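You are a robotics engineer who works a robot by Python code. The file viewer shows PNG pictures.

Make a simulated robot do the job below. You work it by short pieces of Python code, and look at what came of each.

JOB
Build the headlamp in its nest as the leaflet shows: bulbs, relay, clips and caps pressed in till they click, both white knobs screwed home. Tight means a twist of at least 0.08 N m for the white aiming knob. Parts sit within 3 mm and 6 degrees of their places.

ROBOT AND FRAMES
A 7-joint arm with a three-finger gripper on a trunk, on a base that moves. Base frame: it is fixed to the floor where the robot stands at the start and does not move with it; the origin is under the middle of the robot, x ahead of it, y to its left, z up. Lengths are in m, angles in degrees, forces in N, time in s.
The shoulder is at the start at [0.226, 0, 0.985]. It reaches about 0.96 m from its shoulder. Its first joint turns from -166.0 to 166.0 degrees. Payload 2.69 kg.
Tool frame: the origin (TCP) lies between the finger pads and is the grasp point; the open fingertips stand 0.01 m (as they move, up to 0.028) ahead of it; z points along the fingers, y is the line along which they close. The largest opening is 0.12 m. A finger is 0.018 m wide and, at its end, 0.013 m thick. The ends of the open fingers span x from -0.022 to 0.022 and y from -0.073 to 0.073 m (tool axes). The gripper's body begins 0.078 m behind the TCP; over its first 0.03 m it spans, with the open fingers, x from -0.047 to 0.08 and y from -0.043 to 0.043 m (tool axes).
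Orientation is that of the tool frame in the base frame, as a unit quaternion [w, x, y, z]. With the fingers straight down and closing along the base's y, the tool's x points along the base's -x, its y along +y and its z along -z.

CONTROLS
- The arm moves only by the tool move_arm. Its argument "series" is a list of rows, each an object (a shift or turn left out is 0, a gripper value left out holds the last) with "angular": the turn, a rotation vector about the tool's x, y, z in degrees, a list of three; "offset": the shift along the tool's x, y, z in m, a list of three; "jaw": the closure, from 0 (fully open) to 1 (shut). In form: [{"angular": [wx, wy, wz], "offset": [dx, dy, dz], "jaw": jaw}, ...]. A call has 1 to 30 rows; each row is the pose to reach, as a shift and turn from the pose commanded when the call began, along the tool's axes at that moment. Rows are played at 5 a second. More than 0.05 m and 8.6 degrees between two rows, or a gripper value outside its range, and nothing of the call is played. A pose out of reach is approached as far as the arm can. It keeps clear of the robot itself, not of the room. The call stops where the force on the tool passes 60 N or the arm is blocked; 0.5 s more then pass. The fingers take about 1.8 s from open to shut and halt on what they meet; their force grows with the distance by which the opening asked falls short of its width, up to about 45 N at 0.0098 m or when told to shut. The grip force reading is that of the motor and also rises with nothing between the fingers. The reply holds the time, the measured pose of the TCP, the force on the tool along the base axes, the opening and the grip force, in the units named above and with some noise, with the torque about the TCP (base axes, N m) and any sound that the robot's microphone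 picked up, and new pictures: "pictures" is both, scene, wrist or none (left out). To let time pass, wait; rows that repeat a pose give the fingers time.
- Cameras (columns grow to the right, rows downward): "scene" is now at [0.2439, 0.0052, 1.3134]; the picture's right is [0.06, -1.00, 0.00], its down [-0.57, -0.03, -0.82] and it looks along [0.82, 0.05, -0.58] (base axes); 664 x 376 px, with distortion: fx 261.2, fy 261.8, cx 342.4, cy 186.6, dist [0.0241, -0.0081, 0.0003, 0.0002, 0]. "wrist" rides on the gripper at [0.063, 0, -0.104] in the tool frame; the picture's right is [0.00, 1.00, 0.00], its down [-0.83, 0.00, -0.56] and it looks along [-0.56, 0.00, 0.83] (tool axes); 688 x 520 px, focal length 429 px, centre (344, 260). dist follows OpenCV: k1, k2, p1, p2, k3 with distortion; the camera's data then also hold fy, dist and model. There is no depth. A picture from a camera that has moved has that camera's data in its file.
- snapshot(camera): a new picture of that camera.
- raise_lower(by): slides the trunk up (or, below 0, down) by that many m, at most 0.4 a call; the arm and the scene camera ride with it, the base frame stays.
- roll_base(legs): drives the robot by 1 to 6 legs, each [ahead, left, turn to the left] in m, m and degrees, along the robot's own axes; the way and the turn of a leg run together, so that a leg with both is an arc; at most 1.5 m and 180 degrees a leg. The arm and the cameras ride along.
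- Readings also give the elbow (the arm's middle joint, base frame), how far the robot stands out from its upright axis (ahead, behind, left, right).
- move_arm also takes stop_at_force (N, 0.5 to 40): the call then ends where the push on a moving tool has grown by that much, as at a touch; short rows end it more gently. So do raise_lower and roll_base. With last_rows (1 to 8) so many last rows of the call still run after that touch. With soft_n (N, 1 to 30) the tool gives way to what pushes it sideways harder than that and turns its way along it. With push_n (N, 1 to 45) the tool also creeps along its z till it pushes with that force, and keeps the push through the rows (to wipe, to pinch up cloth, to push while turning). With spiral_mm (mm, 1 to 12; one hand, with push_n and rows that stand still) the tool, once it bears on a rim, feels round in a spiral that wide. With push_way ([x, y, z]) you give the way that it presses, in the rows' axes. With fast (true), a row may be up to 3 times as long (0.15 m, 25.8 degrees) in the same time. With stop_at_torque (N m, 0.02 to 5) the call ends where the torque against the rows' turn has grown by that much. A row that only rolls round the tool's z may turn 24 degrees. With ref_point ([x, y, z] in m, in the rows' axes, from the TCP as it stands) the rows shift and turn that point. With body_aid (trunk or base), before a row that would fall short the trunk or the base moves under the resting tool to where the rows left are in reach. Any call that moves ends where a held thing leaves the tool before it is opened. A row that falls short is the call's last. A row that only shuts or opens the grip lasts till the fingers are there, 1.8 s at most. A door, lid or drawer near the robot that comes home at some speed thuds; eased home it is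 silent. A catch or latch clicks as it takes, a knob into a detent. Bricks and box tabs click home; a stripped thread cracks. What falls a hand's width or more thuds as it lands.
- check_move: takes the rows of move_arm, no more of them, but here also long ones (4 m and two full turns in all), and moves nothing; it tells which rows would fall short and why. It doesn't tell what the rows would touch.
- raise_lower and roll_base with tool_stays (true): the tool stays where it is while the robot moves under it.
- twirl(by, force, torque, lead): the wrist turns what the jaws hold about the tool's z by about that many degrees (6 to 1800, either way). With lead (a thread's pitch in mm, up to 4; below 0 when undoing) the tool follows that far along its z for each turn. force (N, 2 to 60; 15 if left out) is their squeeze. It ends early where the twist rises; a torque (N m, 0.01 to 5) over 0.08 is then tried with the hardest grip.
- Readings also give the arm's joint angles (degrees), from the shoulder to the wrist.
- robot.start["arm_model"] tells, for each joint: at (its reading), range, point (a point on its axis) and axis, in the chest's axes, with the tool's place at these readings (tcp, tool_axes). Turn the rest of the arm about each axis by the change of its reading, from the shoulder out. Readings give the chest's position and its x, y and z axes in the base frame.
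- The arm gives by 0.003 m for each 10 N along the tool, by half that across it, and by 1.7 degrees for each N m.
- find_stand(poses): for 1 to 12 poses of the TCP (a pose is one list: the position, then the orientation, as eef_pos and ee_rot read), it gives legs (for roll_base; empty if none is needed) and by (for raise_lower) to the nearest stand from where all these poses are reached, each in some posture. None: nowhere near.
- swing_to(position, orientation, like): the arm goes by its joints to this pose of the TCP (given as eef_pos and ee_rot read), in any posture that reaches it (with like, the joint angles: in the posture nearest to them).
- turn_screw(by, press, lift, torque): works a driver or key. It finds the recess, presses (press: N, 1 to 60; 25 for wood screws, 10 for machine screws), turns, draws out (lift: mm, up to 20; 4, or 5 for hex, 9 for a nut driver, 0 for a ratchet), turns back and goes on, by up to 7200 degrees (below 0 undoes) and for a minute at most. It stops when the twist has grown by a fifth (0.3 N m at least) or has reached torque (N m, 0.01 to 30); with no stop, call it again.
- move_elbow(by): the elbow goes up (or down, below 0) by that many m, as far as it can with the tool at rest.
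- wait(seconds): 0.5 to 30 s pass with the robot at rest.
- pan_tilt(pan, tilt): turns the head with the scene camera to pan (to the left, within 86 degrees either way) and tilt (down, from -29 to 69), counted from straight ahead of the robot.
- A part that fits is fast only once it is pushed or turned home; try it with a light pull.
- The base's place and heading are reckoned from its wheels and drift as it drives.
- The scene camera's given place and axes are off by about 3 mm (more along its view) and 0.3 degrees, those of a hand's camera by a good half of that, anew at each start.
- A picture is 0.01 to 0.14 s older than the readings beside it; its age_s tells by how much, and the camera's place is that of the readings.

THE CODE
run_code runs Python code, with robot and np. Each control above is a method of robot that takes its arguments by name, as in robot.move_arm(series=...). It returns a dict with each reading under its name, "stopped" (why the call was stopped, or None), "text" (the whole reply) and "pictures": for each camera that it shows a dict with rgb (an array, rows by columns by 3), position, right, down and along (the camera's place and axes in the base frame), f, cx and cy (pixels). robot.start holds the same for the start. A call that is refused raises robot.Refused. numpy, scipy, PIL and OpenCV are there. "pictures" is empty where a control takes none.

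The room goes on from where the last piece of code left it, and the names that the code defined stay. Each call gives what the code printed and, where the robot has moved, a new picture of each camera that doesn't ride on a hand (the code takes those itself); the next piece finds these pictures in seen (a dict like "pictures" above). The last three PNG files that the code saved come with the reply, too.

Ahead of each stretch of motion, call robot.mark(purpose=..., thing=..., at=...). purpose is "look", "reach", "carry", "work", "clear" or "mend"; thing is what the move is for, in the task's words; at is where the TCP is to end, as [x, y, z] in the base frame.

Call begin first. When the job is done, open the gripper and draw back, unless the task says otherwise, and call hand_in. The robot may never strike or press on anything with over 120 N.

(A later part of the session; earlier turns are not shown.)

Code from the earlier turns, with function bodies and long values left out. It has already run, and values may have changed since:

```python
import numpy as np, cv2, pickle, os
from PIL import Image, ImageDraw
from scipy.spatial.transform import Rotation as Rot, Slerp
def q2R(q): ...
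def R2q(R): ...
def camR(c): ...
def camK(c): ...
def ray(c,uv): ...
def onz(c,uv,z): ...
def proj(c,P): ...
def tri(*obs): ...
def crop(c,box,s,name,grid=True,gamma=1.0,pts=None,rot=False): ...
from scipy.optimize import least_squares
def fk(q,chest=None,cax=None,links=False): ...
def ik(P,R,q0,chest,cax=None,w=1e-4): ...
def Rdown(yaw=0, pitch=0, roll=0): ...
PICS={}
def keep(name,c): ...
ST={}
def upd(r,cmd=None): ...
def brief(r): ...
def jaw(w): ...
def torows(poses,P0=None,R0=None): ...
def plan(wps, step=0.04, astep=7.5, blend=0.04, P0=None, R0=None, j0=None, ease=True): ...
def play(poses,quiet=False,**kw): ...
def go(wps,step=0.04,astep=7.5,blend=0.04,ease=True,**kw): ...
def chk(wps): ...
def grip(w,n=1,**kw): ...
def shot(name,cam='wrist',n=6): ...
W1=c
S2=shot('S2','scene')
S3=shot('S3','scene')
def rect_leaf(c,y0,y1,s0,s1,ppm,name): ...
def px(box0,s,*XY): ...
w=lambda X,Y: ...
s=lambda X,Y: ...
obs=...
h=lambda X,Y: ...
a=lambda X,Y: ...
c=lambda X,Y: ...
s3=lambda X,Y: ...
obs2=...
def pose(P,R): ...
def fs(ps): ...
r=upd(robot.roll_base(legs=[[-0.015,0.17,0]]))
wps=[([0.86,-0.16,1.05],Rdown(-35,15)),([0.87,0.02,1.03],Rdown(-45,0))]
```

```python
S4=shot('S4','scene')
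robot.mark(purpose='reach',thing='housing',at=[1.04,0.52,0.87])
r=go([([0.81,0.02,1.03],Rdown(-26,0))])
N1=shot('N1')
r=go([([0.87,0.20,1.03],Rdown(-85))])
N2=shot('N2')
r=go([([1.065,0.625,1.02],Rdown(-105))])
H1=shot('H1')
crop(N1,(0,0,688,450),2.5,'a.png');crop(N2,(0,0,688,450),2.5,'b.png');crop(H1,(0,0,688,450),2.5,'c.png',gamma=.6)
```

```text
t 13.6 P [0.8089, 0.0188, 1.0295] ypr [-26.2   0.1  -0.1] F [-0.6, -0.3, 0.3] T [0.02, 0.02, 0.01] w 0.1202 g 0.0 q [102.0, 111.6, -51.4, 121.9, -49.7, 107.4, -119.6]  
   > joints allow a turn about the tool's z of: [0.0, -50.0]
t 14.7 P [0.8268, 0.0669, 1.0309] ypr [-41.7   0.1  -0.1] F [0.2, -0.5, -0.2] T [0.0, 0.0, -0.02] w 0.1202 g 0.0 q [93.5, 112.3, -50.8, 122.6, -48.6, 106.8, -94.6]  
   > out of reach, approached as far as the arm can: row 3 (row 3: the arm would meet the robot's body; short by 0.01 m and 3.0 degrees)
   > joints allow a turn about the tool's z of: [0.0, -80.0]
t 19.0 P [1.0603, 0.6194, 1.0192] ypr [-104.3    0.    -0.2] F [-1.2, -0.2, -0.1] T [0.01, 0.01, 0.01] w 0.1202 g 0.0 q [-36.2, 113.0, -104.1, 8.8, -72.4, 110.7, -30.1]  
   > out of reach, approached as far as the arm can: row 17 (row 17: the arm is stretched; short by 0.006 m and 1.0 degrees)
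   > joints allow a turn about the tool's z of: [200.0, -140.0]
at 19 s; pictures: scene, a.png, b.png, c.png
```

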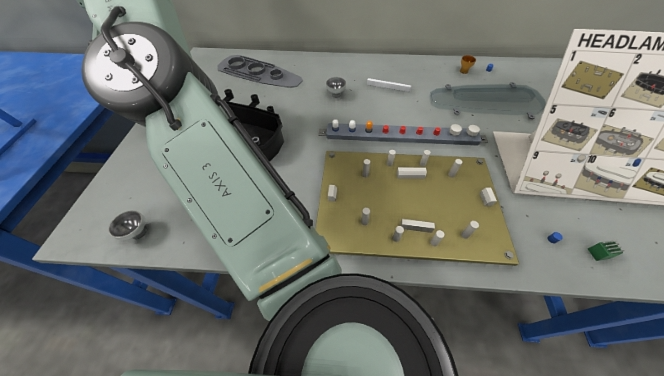

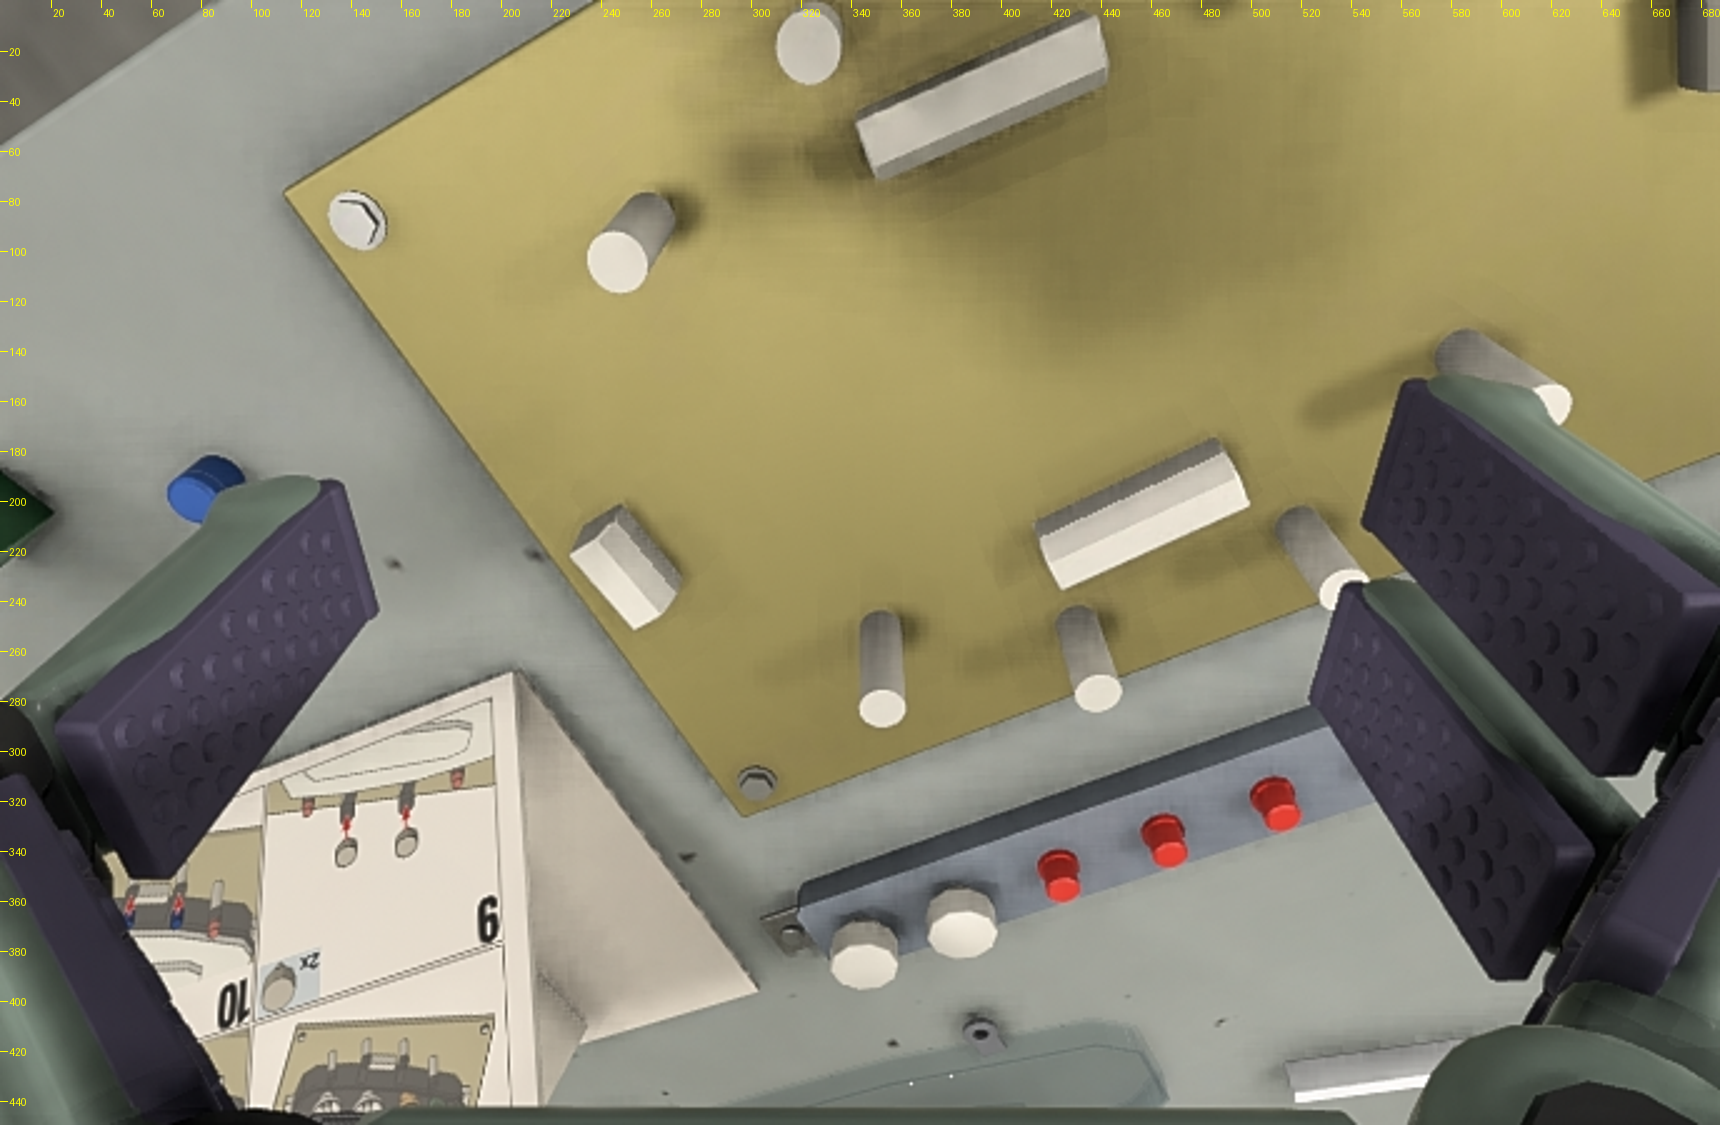

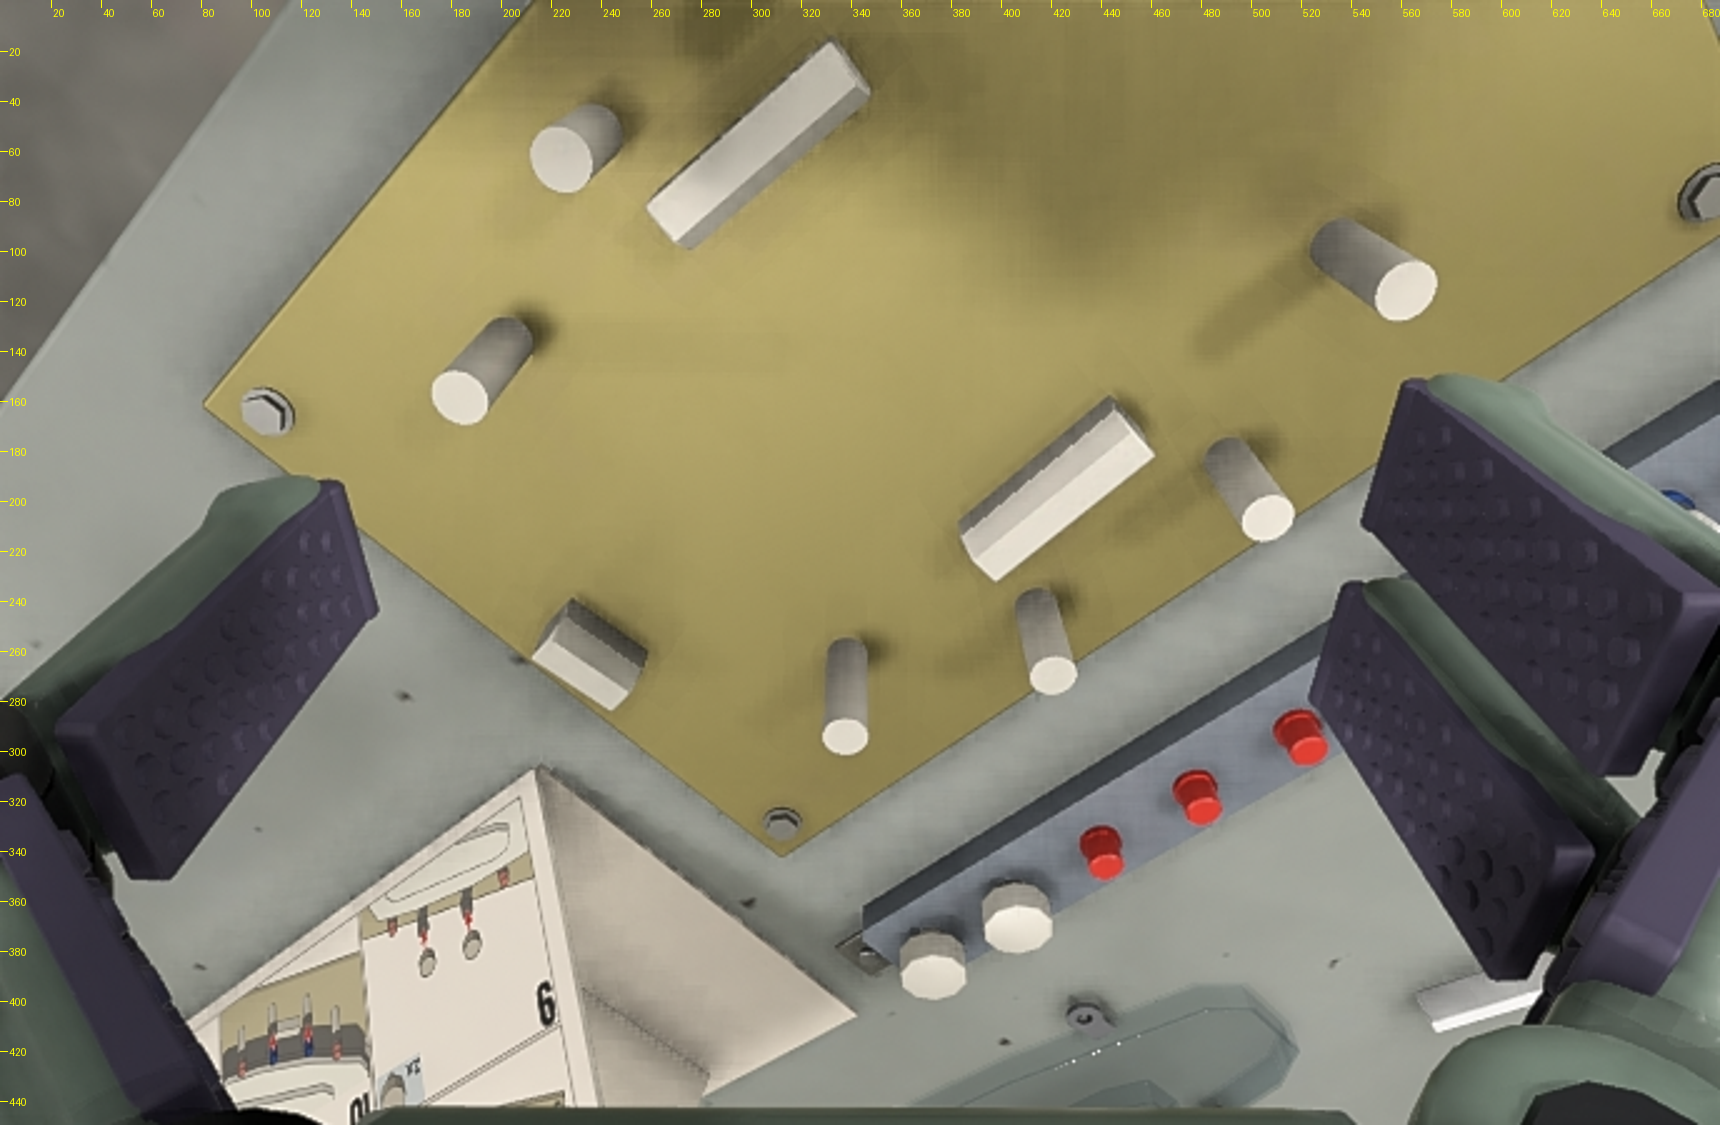

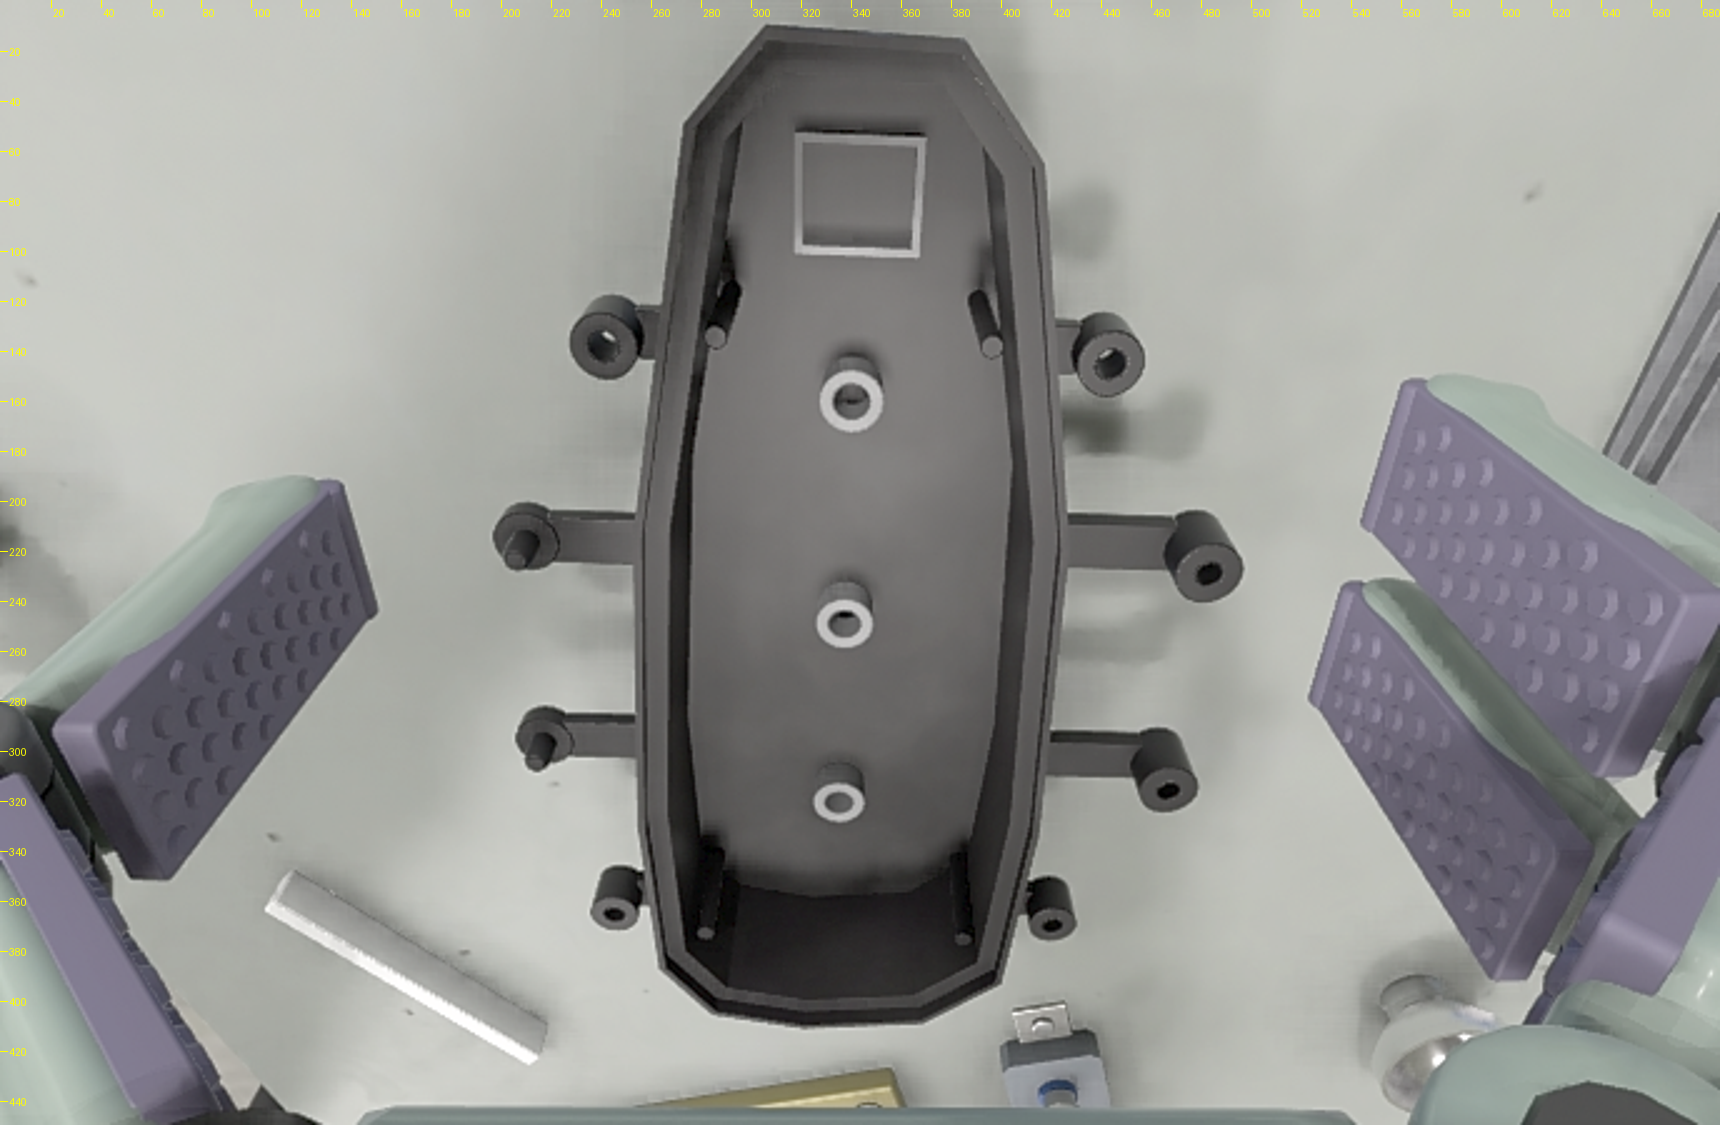

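```python
lib4 = r'''
from scipy.ndimage import map_coordinates, gaussian_filter, gaussian_filter1d
CAL={'wrist':np.zeros(6),'scene':np.zeros(6)}
def kind(c): return 'scene' if c['f']<300 else 'wrist'
def cal(c,d=None,B=None):
    d=CAL[kind(c)] if d is None else d
    R=camR(c); p=np.array(c['position'])+R@d[:3]; R=R@Rot.from_rotvec(d[3:6]).as_matrix()
    if B is not None:
        Z=Rot.from_euler('z',B[2]).as_matrix(); o=np.array([0.86,0.06,0]); p=Z@(p-o)+o+[B[0],B[1],0]; R=Z@R
    o=dict(c); o.update(position=p,right=R[:,0],down=R[:,1],along=R[:,2]); return o
def chan(c,mode='g'):
    a=c['rgb'].astype(float)
    if mode=='g': return a.mean(2)
    if mode=='s': return np.sqrt(a.mean(2))*16
    if mode=='b': return a[...,2]
    if mode=='r': return a[...,0]
    if mode=='red': return a[...,0]-a[...,1]
    if mode=='blue': return a[...,2]-a[...,0]
    if mode=='rgb': return a
def samp(img,uv):
    if img.ndim==3: return np.stack([samp(img[...,k],uv) for k in range(3)],-1)
    return map_coordinates(img,[uv[...,1],uv[...,0]],order=1,mode='nearest')
def fitc(c,uv,z,r,pol=0,mode='g',win=0.3,fixr=False,arc=None,it=3,P=None):
    # circle in the level plane z; pol=-1: brighter inside
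    img=chan(c,mode); C=onz(c,uv,z) if P is None else np.array([P[0],P[1],z])
    th=np.linspace(0,2*np.pi,72,endpoint=False) if arc is None else np.radians(np.linspace(arc[0],arc[1],60))
    D=np.c_[np.cos(th),np.sin(th),0*th]
    for k in range(it):
        wv=win*r if k==0 else win*r*.6
        rs=np.linspace(r-wv,r+wv,41)
        pts=C+rs[None,:,None]*D[:,None,:]
        U=proj(c,pts.reshape(-1,3)).reshape(len(th),41,2)
        v=gaussian_filter1d(samp(img,U),2,axis=1,mode='nearest'); g=np.gradient(v,axis=1)
        g=np.linalg.norm(g,axis=2) if g.ndim==3 else (np.abs(g) if pol==0 else g*pol)
        i=g.argmax(1); gm=np.clip(g.max(1),0,None)
        re=np.array([np.sum(rs*np.clip(g[j]-.6*gm[j],0,None)*(abs(np.arange(41)-i[j])<9))/(np.sum(np.clip(g[j]-.6*gm[j],0,None)*(abs(np.arange(41)-i[j])<9))+1e-12) for j in range(len(th))])
        ok=(i>0)&(i<40)&(gm>1e-6)
        wt=np.minimum(gm/(np.percentile(gm,70)+1e-9),1)*ok
        E=C[:2]+re[:,None]*D[:,:2]
        pxs=np.linalg.norm(C-c['position'])/c['f']
        f=lambda x:wt*(np.linalg.norm(E-x[:2],axis=1)-(r if fixr else x[2]))/pxs
        s=least_squares(f,[C[0],C[1],r],loss='cauchy',f_scale=0.3,x_scale=1e-3)
        C=np.array([s.x[0],s.x[1],z]); r=r if fixr else s.x[2]
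    return dict(C=C,r=r,uv=proj(c,C)[0],res=float(np.median(np.abs(s.fun[ok]))) if ok.any() else 9,n=int(ok.sum()),out=proj(c,C+r*np.c_[np.cos(np.linspace(0,6.283,24)),np.sin(np.linspace(0,6.283,24)),np.zeros(24)]))
def sheet(items,name,half=22,s=7,gamma=.7,cols=6):
    ims=[]
    for lab,c,uv,pts in items:
        x0,y0=int(round(uv[0]))-half,int(round(uv[1]))-half
        im=crop(c,(x0,y0,x0+2*half,y0+2*half),s,'/tmp/_t.png',grid=False,gamma=gamma,pts=pts); ImageDraw.Draw(im).text((3,3),lab,fill=(255,255,0)); ims.append(im)
    W=ims[0].size[0]; cols=min(cols,len(ims)); rows=(len(ims)+cols-1)//cols; out=Image.new('RGB',(cols*W,rows*W))
    for i,im in enumerate(ims): out.paste(im,((i%cols)*W,(i//cols)*W))
    out.save(name)
def ortho(c,z,x0,x1,y0,y1,ppm,name=None,gamma=1.,pts=None,tick=0.01):
    # view from above as the robot sees it: x up, y left
    xs=x1-(np.arange(int(round((x1-x0)*ppm)))+.5)/ppm; ys=y1-(np.arange(int(round((y1-y0)*ppm)))+.5)/ppm
    Y,X=np.meshgrid(ys,xs); uv=proj(c,np.c_[X.ravel(),Y.ravel(),np.full(X.size,z)]).reshape(*X.shape,2).astype(np.float32)
    a=cv2.remap(c['rgb'],uv[...,0],uv[...,1],cv2.INTER_CUBIC); a=((a/255.)**gamma*255).astype(np.uint8)
    im=Image.fromarray(a); d=ImageDraw.Draw(im)
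    for x in np.arange(np.ceil(x0/tick)*tick,x1,tick):
        V=(x1-x)*ppm; d.line([0,V,8,V],fill=(255,255,0)); d.text((10,V-5),'%.3f'%x,fill=(255,255,0))
    for y in np.arange(np.ceil(y0/tick)*tick,y1,tick):
        U=(y1-y)*ppm; d.line([U,0,U,8],fill=(255,255,0)); d.text((U-12,10),'%.3f'%y,fill=(255,255,0))
    if pts is not None:
        for p in pts:
            U=(y1-p[1])*ppm;V=(x1-p[0])*ppm; d.ellipse([U-1.5,V-1.5,U+1.5,V+1.5],fill=(0,255,0))
    if name: im.save(name)
    return im
_go=go
def go(wps,step=0.04,astep=7.5,blend=0.04,ease=True,check=True,**kw):
    ps=plan(wps,step,astep,blend,ease=ease)
    if check:
        k=int(np.ceil(len(ps)/28)); sub=ps[k-1::k]+[ps[-1]]
        t=robot.check_move(series=torows([(p,R,None) for p,R,j in sub]))['text']
        if 'every row is in reach' not in t: raise RuntimeError(t)
    return play(ps,**kw)
'''
open('lib4.py','w').write(lib4); exec(lib4)
q=lambda X,Y:px((0,0),2.5,X,Y)
OBS=[] # (pic name, point name, uv)
init={'N1':{'pCR':q(808,47),'pNR':q(617,262),'pFR':q(882,708),'pKR':q(1098,693)},
'N2':{'pCR':q(561,159),'pNR':q(459,397),'pFR':q(845,736),'pKR':q(1053,675),'pKL':q(1268,518),'pFL':q(1406,291)},
'W1':{k:obs[k][0] for k in('pNL','pFL','pKL','pCL','pCR')},
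'S3':{**{k:obs[k][1] for k in('pNL','pFL','pKL','pCL','pCR')},'pKR':s(1097,348),'pFR':s(1322,423),'pNR':s(1327,930)}}
items=[]
for pn,d in init.items():
    for k,uv in d.items():
        f=fitc(PICS[pn],uv,0.86,0.007,pol=-1,mode='b',win=.35); OBS.append((pn,k,f['uv'])); items.append((pn+k,PICS[pn],f['uv'],f['out'])); print(pn,k,f['C'],round(f['r'],4),round(f['res'],2))
for k in('pNL','pFL','pKL','pCL','pCR','pKR','pFR','pNR'):
    P=onz(S3,[o[2] for o in OBS if o[0]=='S3' and o[1]==k][0],0.86)
    f=fitc(S4,None,0.86,0.007,pol=-1,mode='b',win=.6,P=P,it=4); OBS.append(('S4',k,f['uv'])); items.append(('S4'+k,S4,f['uv'],f['out'])); print('S4',k,f['C'],round(f['r'],4),round(f['res'],2))
sheet(items,'a.png',half=18,s=6,cols=8)
crop(S4,(300,110,530,275),8,'b.png'); crop(S4,(150,80,295,170),12,'c.png',gamma=.5)
```

```text
N1 pCR [0.7674 0.0281 0.86  ] 0.0072 0.06
N1 pNR [ 0.788  -0.0358  0.86  ] 0.0074 0.06
N1 pFR [ 0.9411 -0.0356  0.86  ] 0.0074 0.1
N1 pKR [0.9655 0.0282 0.86  ] 0.0073 0.09
N2 pCR [0.7667 0.0251 0.86  ] 0.0072 0.07
N2 pNR [ 0.7864 -0.0406  0.86  ] 0.0074 0.09
N2 pFR [ 0.9394 -0.0404  0.86  ] 0.0074 0.1
N2 pKR [0.9642 0.0247 0.86  ] 0.0073 0.12
N2 pKL [0.96   0.1024 0.86  ] 0.0073 0.1
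N2 pFL [0.9266 0.1602 0.86  ] 0.0074 0.1
W1 pNL [0.8038 0.1518 0.86  ] 0.0073 0.07
W1 pFL [0.9263 0.1518 0.86  ] 0.0073 0.1
W1 pKL [0.9595 0.0966 0.86  ] 0.0073 0.08
W1 pCL [0.7717 0.0921 0.86  ] 0.0071 0.07
W1 pCR [0.7676 0.0207 0.86  ] 0.0072 0.07
S3 pNL [0.8043 0.1557 0.86  ] 0.0071 0.11
S3 pFL [0.9245 0.1556 0.86  ] 0.0072 0.13
S3 pKL [0.9551 0.0983 0.86  ] 0.0071 0.12
S3 pCL [0.7704 0.093  0.86  ] 0.007 0.1
S3 pCR [0.7665 0.023  0.86  ] 0.0072 0.08
S3 pKR [0.9596 0.0229 0.86  ] 0.0071 0.12
S3 pFR [ 0.9372 -0.0383  0.86  ] 0.007 0.11
S3 pNR [ 0.7888 -0.0381  0.86  ] 0.007 0.09
S4 pNL [0.8034 0.154  0.86  ] 0.0071 0.11
S4 pFL [0.9232 0.1541 0.86  ] 0.0069 0.12
S4 pKL [0.9545 0.0989 0.86  ] 0.0071 0.12
S4 pCL [0.7689 0.0942 0.86  ] 0.0071 0.07
S4 pCR [0.765  0.0239 0.86  ] 0.007 0.1
S4 pKR [0.9584 0.0233 0.86  ] 0.0069 0.1
S4 pFR [ 0.9354 -0.0396  0.86  ] 0.0072 0.15
S4 pNR [ 0.7879 -0.0402  0.86  ] 0.0073 0.1
at 19 s; pictures: a.png, b.png, c.png
```

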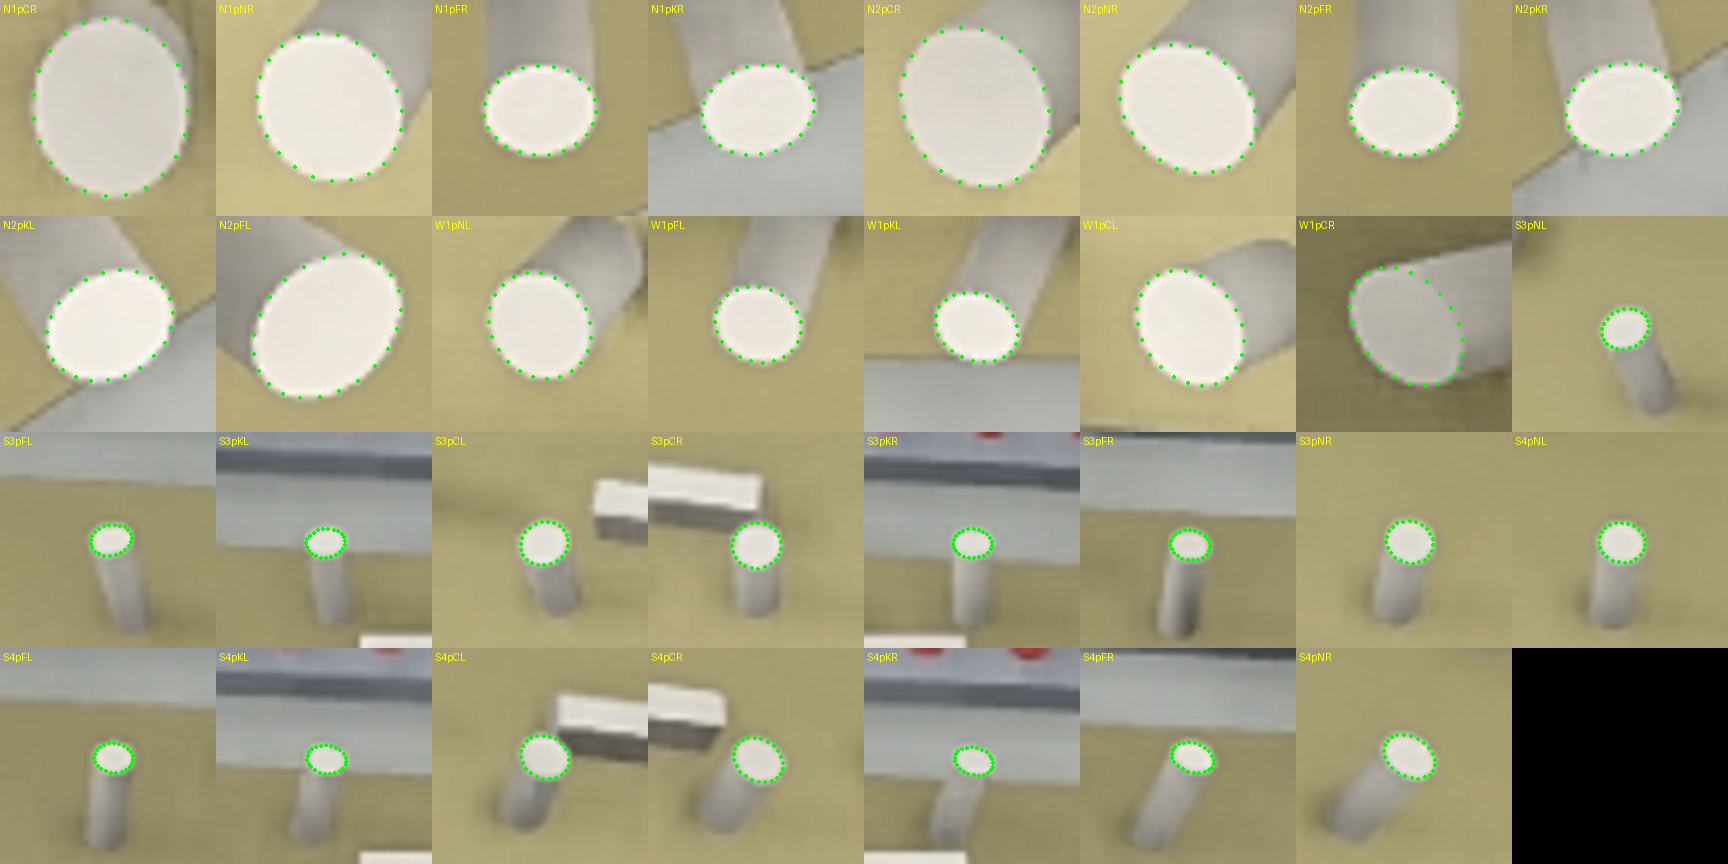

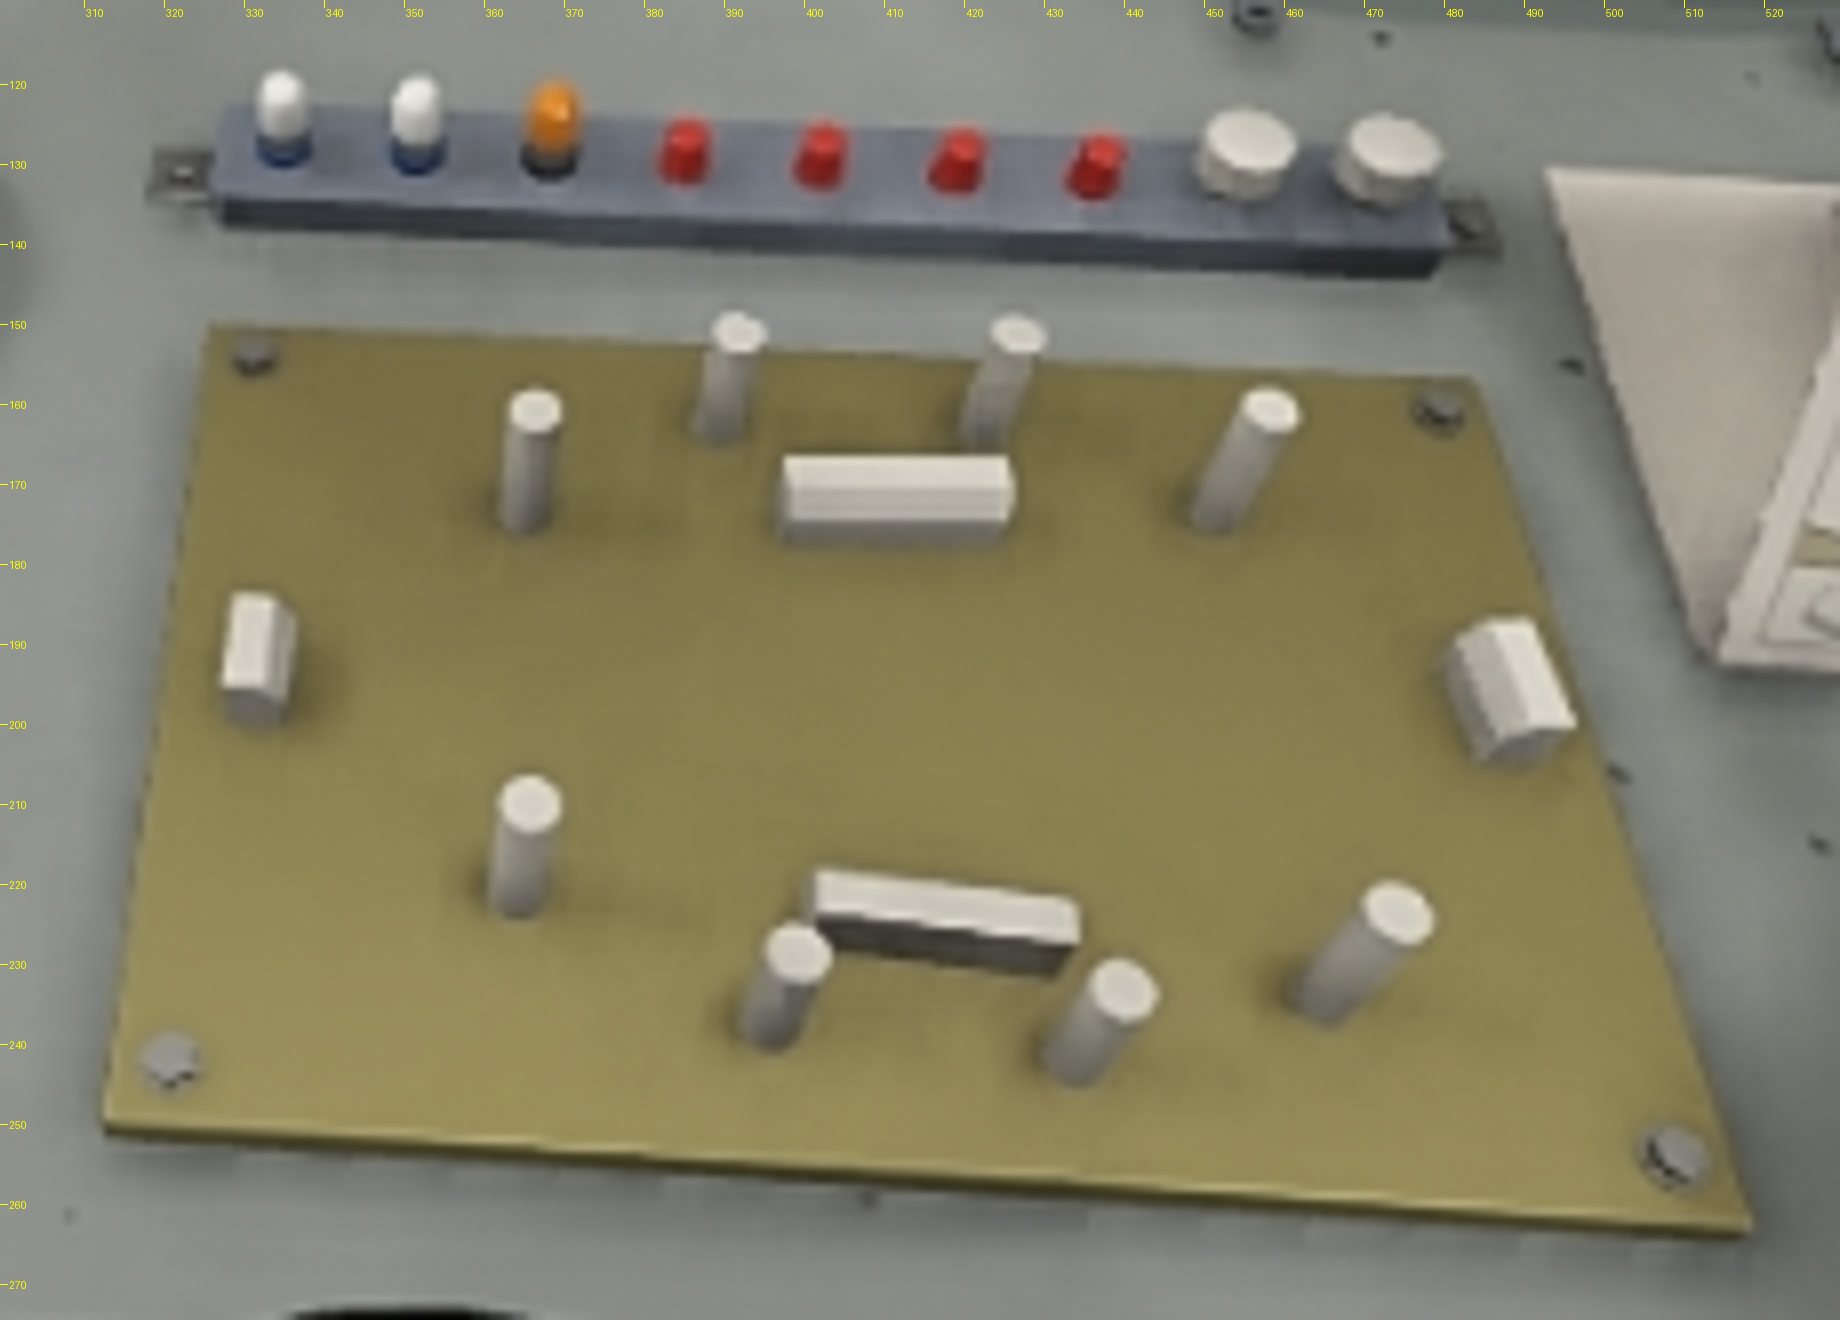

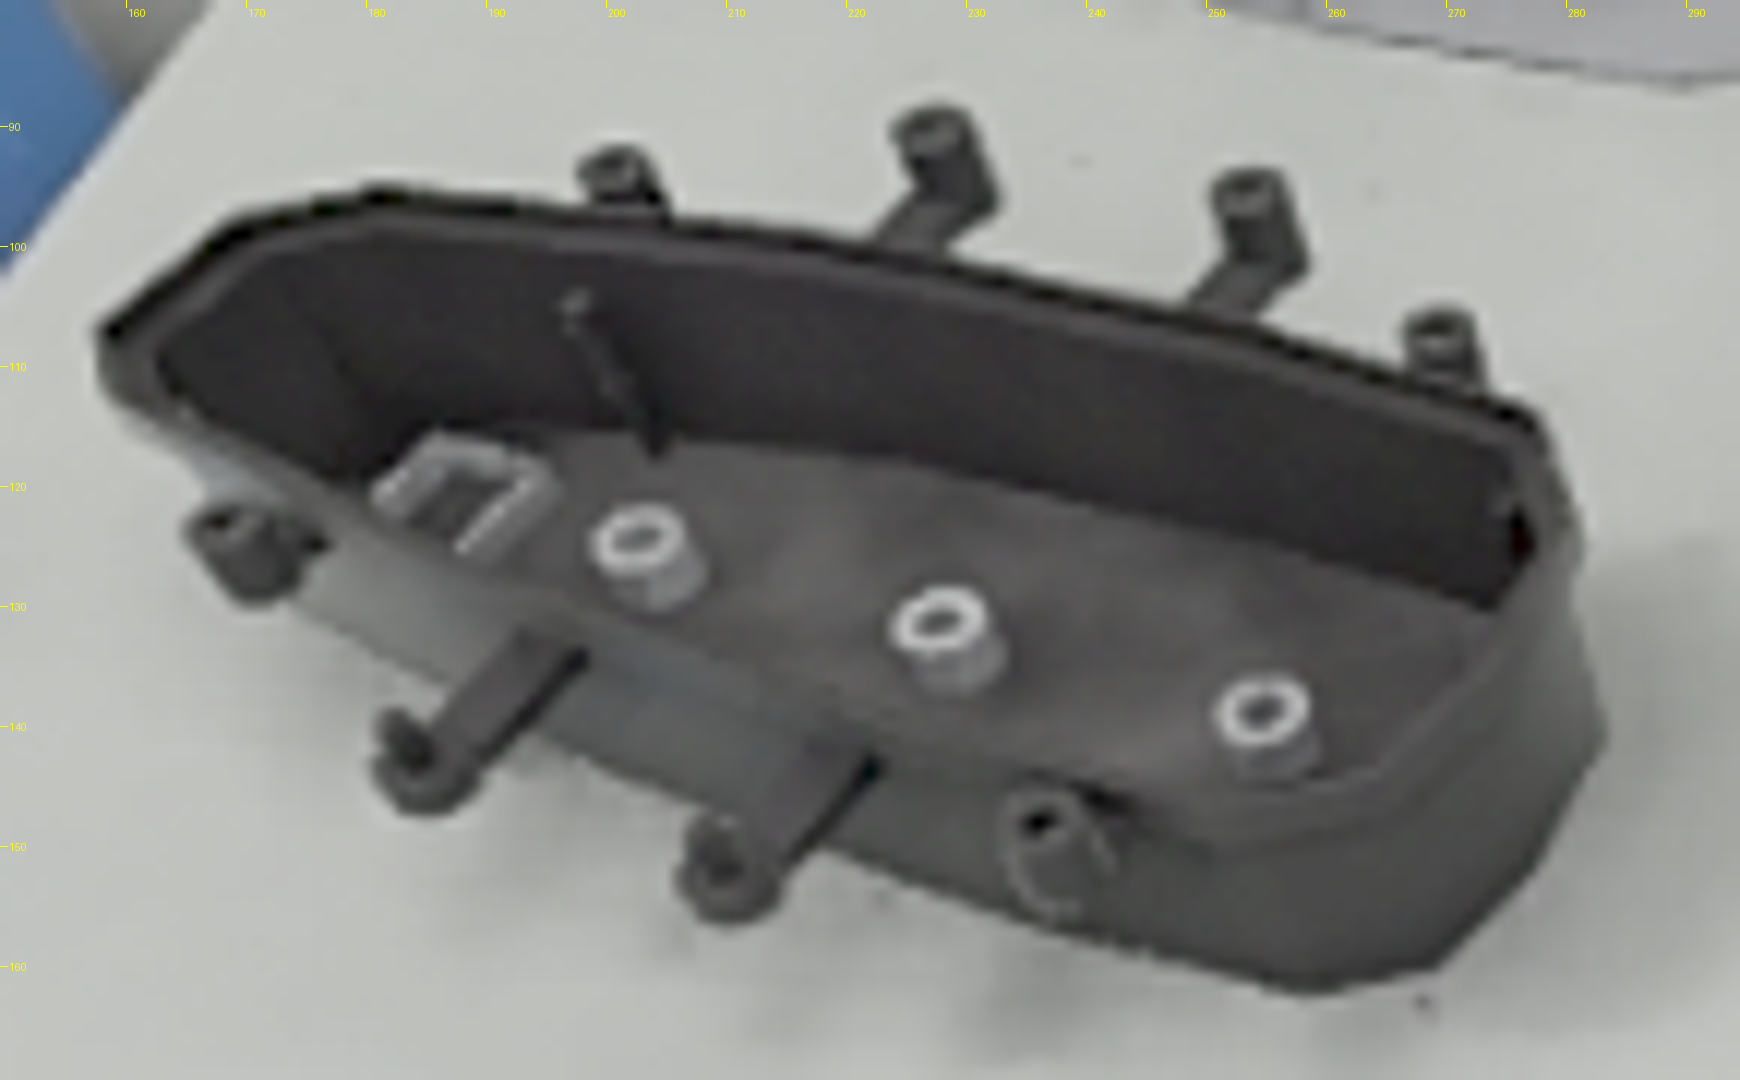

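```python
RC=np.array([[0,1,0],[-0.83,0,-0.56],[-0.56,0,0.83]]).T
for n in['W1','L1','L2','N1','N2','H1']:
    c=PICS[n]; Rc=camR(c)
    print(n,'cam in read tool frame',c['R'].T@(c['position']-c['P'])*1000, (c['R'].T@Rc)[:,2],(c['R'].T@Rc)[:,0],'| in cmd frame',c['cR'].T@(c['position']-c['cP'])*1000,(c['cR'].T@Rc)[:,2],(c['cR'].T@Rc)[:,0])
    P,R=fk(c['q'],c['chest']); print('     fk-read',(P-c['P'])*1000,Rot.from_matrix(R@c['R'].T).as_rotvec(degrees=True))
r=robot.snapshot(camera='wrist'); print(r.keys(), {k:v for k,v in r.items() if k not in('pictures',)})
```

```text
W1 cam in read tool frame [  63.4221   -0.6203 -104.3535] [-0.5577  0.0017  0.83  ] [0.0041 1.     0.0007] | in cmd frame [  63.4221   -0.6203 -104.3535] [-0.5577  0.0017  0.83  ] [0.0041 1.     0.0007]
     fk-read [ 1.0888 -2.373   0.4788] [-0.0315 -0.2381 -0.1262]
L1 cam in read tool frame [  63.4007    0.8314 -102.5997] [-0.5558  0.0025  0.8313] [ 0.0034  1.     -0.0007] | in cmd frame [  62.8322    1.1    -103.8545] [-0.5577  0.0009  0.8301] [-0.001   1.     -0.0018]
     fk-read [-1.4788  0.8613 -1.6227] [ 0.0935  0.1376 -0.2043]
L2 cam in read tool frame [  63.9638   -1.3353 -101.1503] [-0.5575  0.0043  0.8301] [ 0.006   1.     -0.0011] | in cmd frame [  63.235    -0.8113 -101.2797] [-0.5559  0.0016  0.8312] [ 0.0012  1.     -0.0012]
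     fk-read [-2.425  -0.9322 -1.4172] [ 0.0487 -0.0556 -0.1801]
N1 cam in read tool frame [  62.8453    1.1883 -104.1531] [-0.5556  0.0055  0.8315] [ 0.0064  1.     -0.0024] | in cmd frame [  63.5517    0.0454 -103.5   ] [-0.5576  0.002   0.8301] [ 0.0022  1.     -0.0009]
     fk-read [ 1.6388 -0.4364 -0.2713] [ 0.0031  0.073  -0.2324]
N2 cam in read tool frame [  61.6192    0.203  -103.4596] [-0.5544 -0.0006  0.8323] [0.003  1.     0.0027] | in cmd frame [  61.6192    0.203  -103.4596] [-0.5544 -0.0006  0.8323] [0.003  1.     0.0027]
     fk-read [-1.314  -1.3775 -0.4801] [ 0.0363  0.0271 -0.2288]
H1 cam in read tool frame [  63.8221   -0.7643 -102.4207] [-0.5557  0.0019  0.8314] [0.0056 1.     0.0015] | in cmd frame [  57.2217   -4.3586 -101.6   ] [-0.556   0.0064  0.8312] [0.018  0.9998 0.0043]
     fk-read [ 2.2747 -3.8532 -0.3385] [-0.0175 -0.0114 -0.254 ]
dict_keys(['stopped', 'text', 'taken', 'pictures']) {'stopped': None, 'text': 'taken', 'taken': ''}
at 19 s; pictures: none, as the robot has not moved
```

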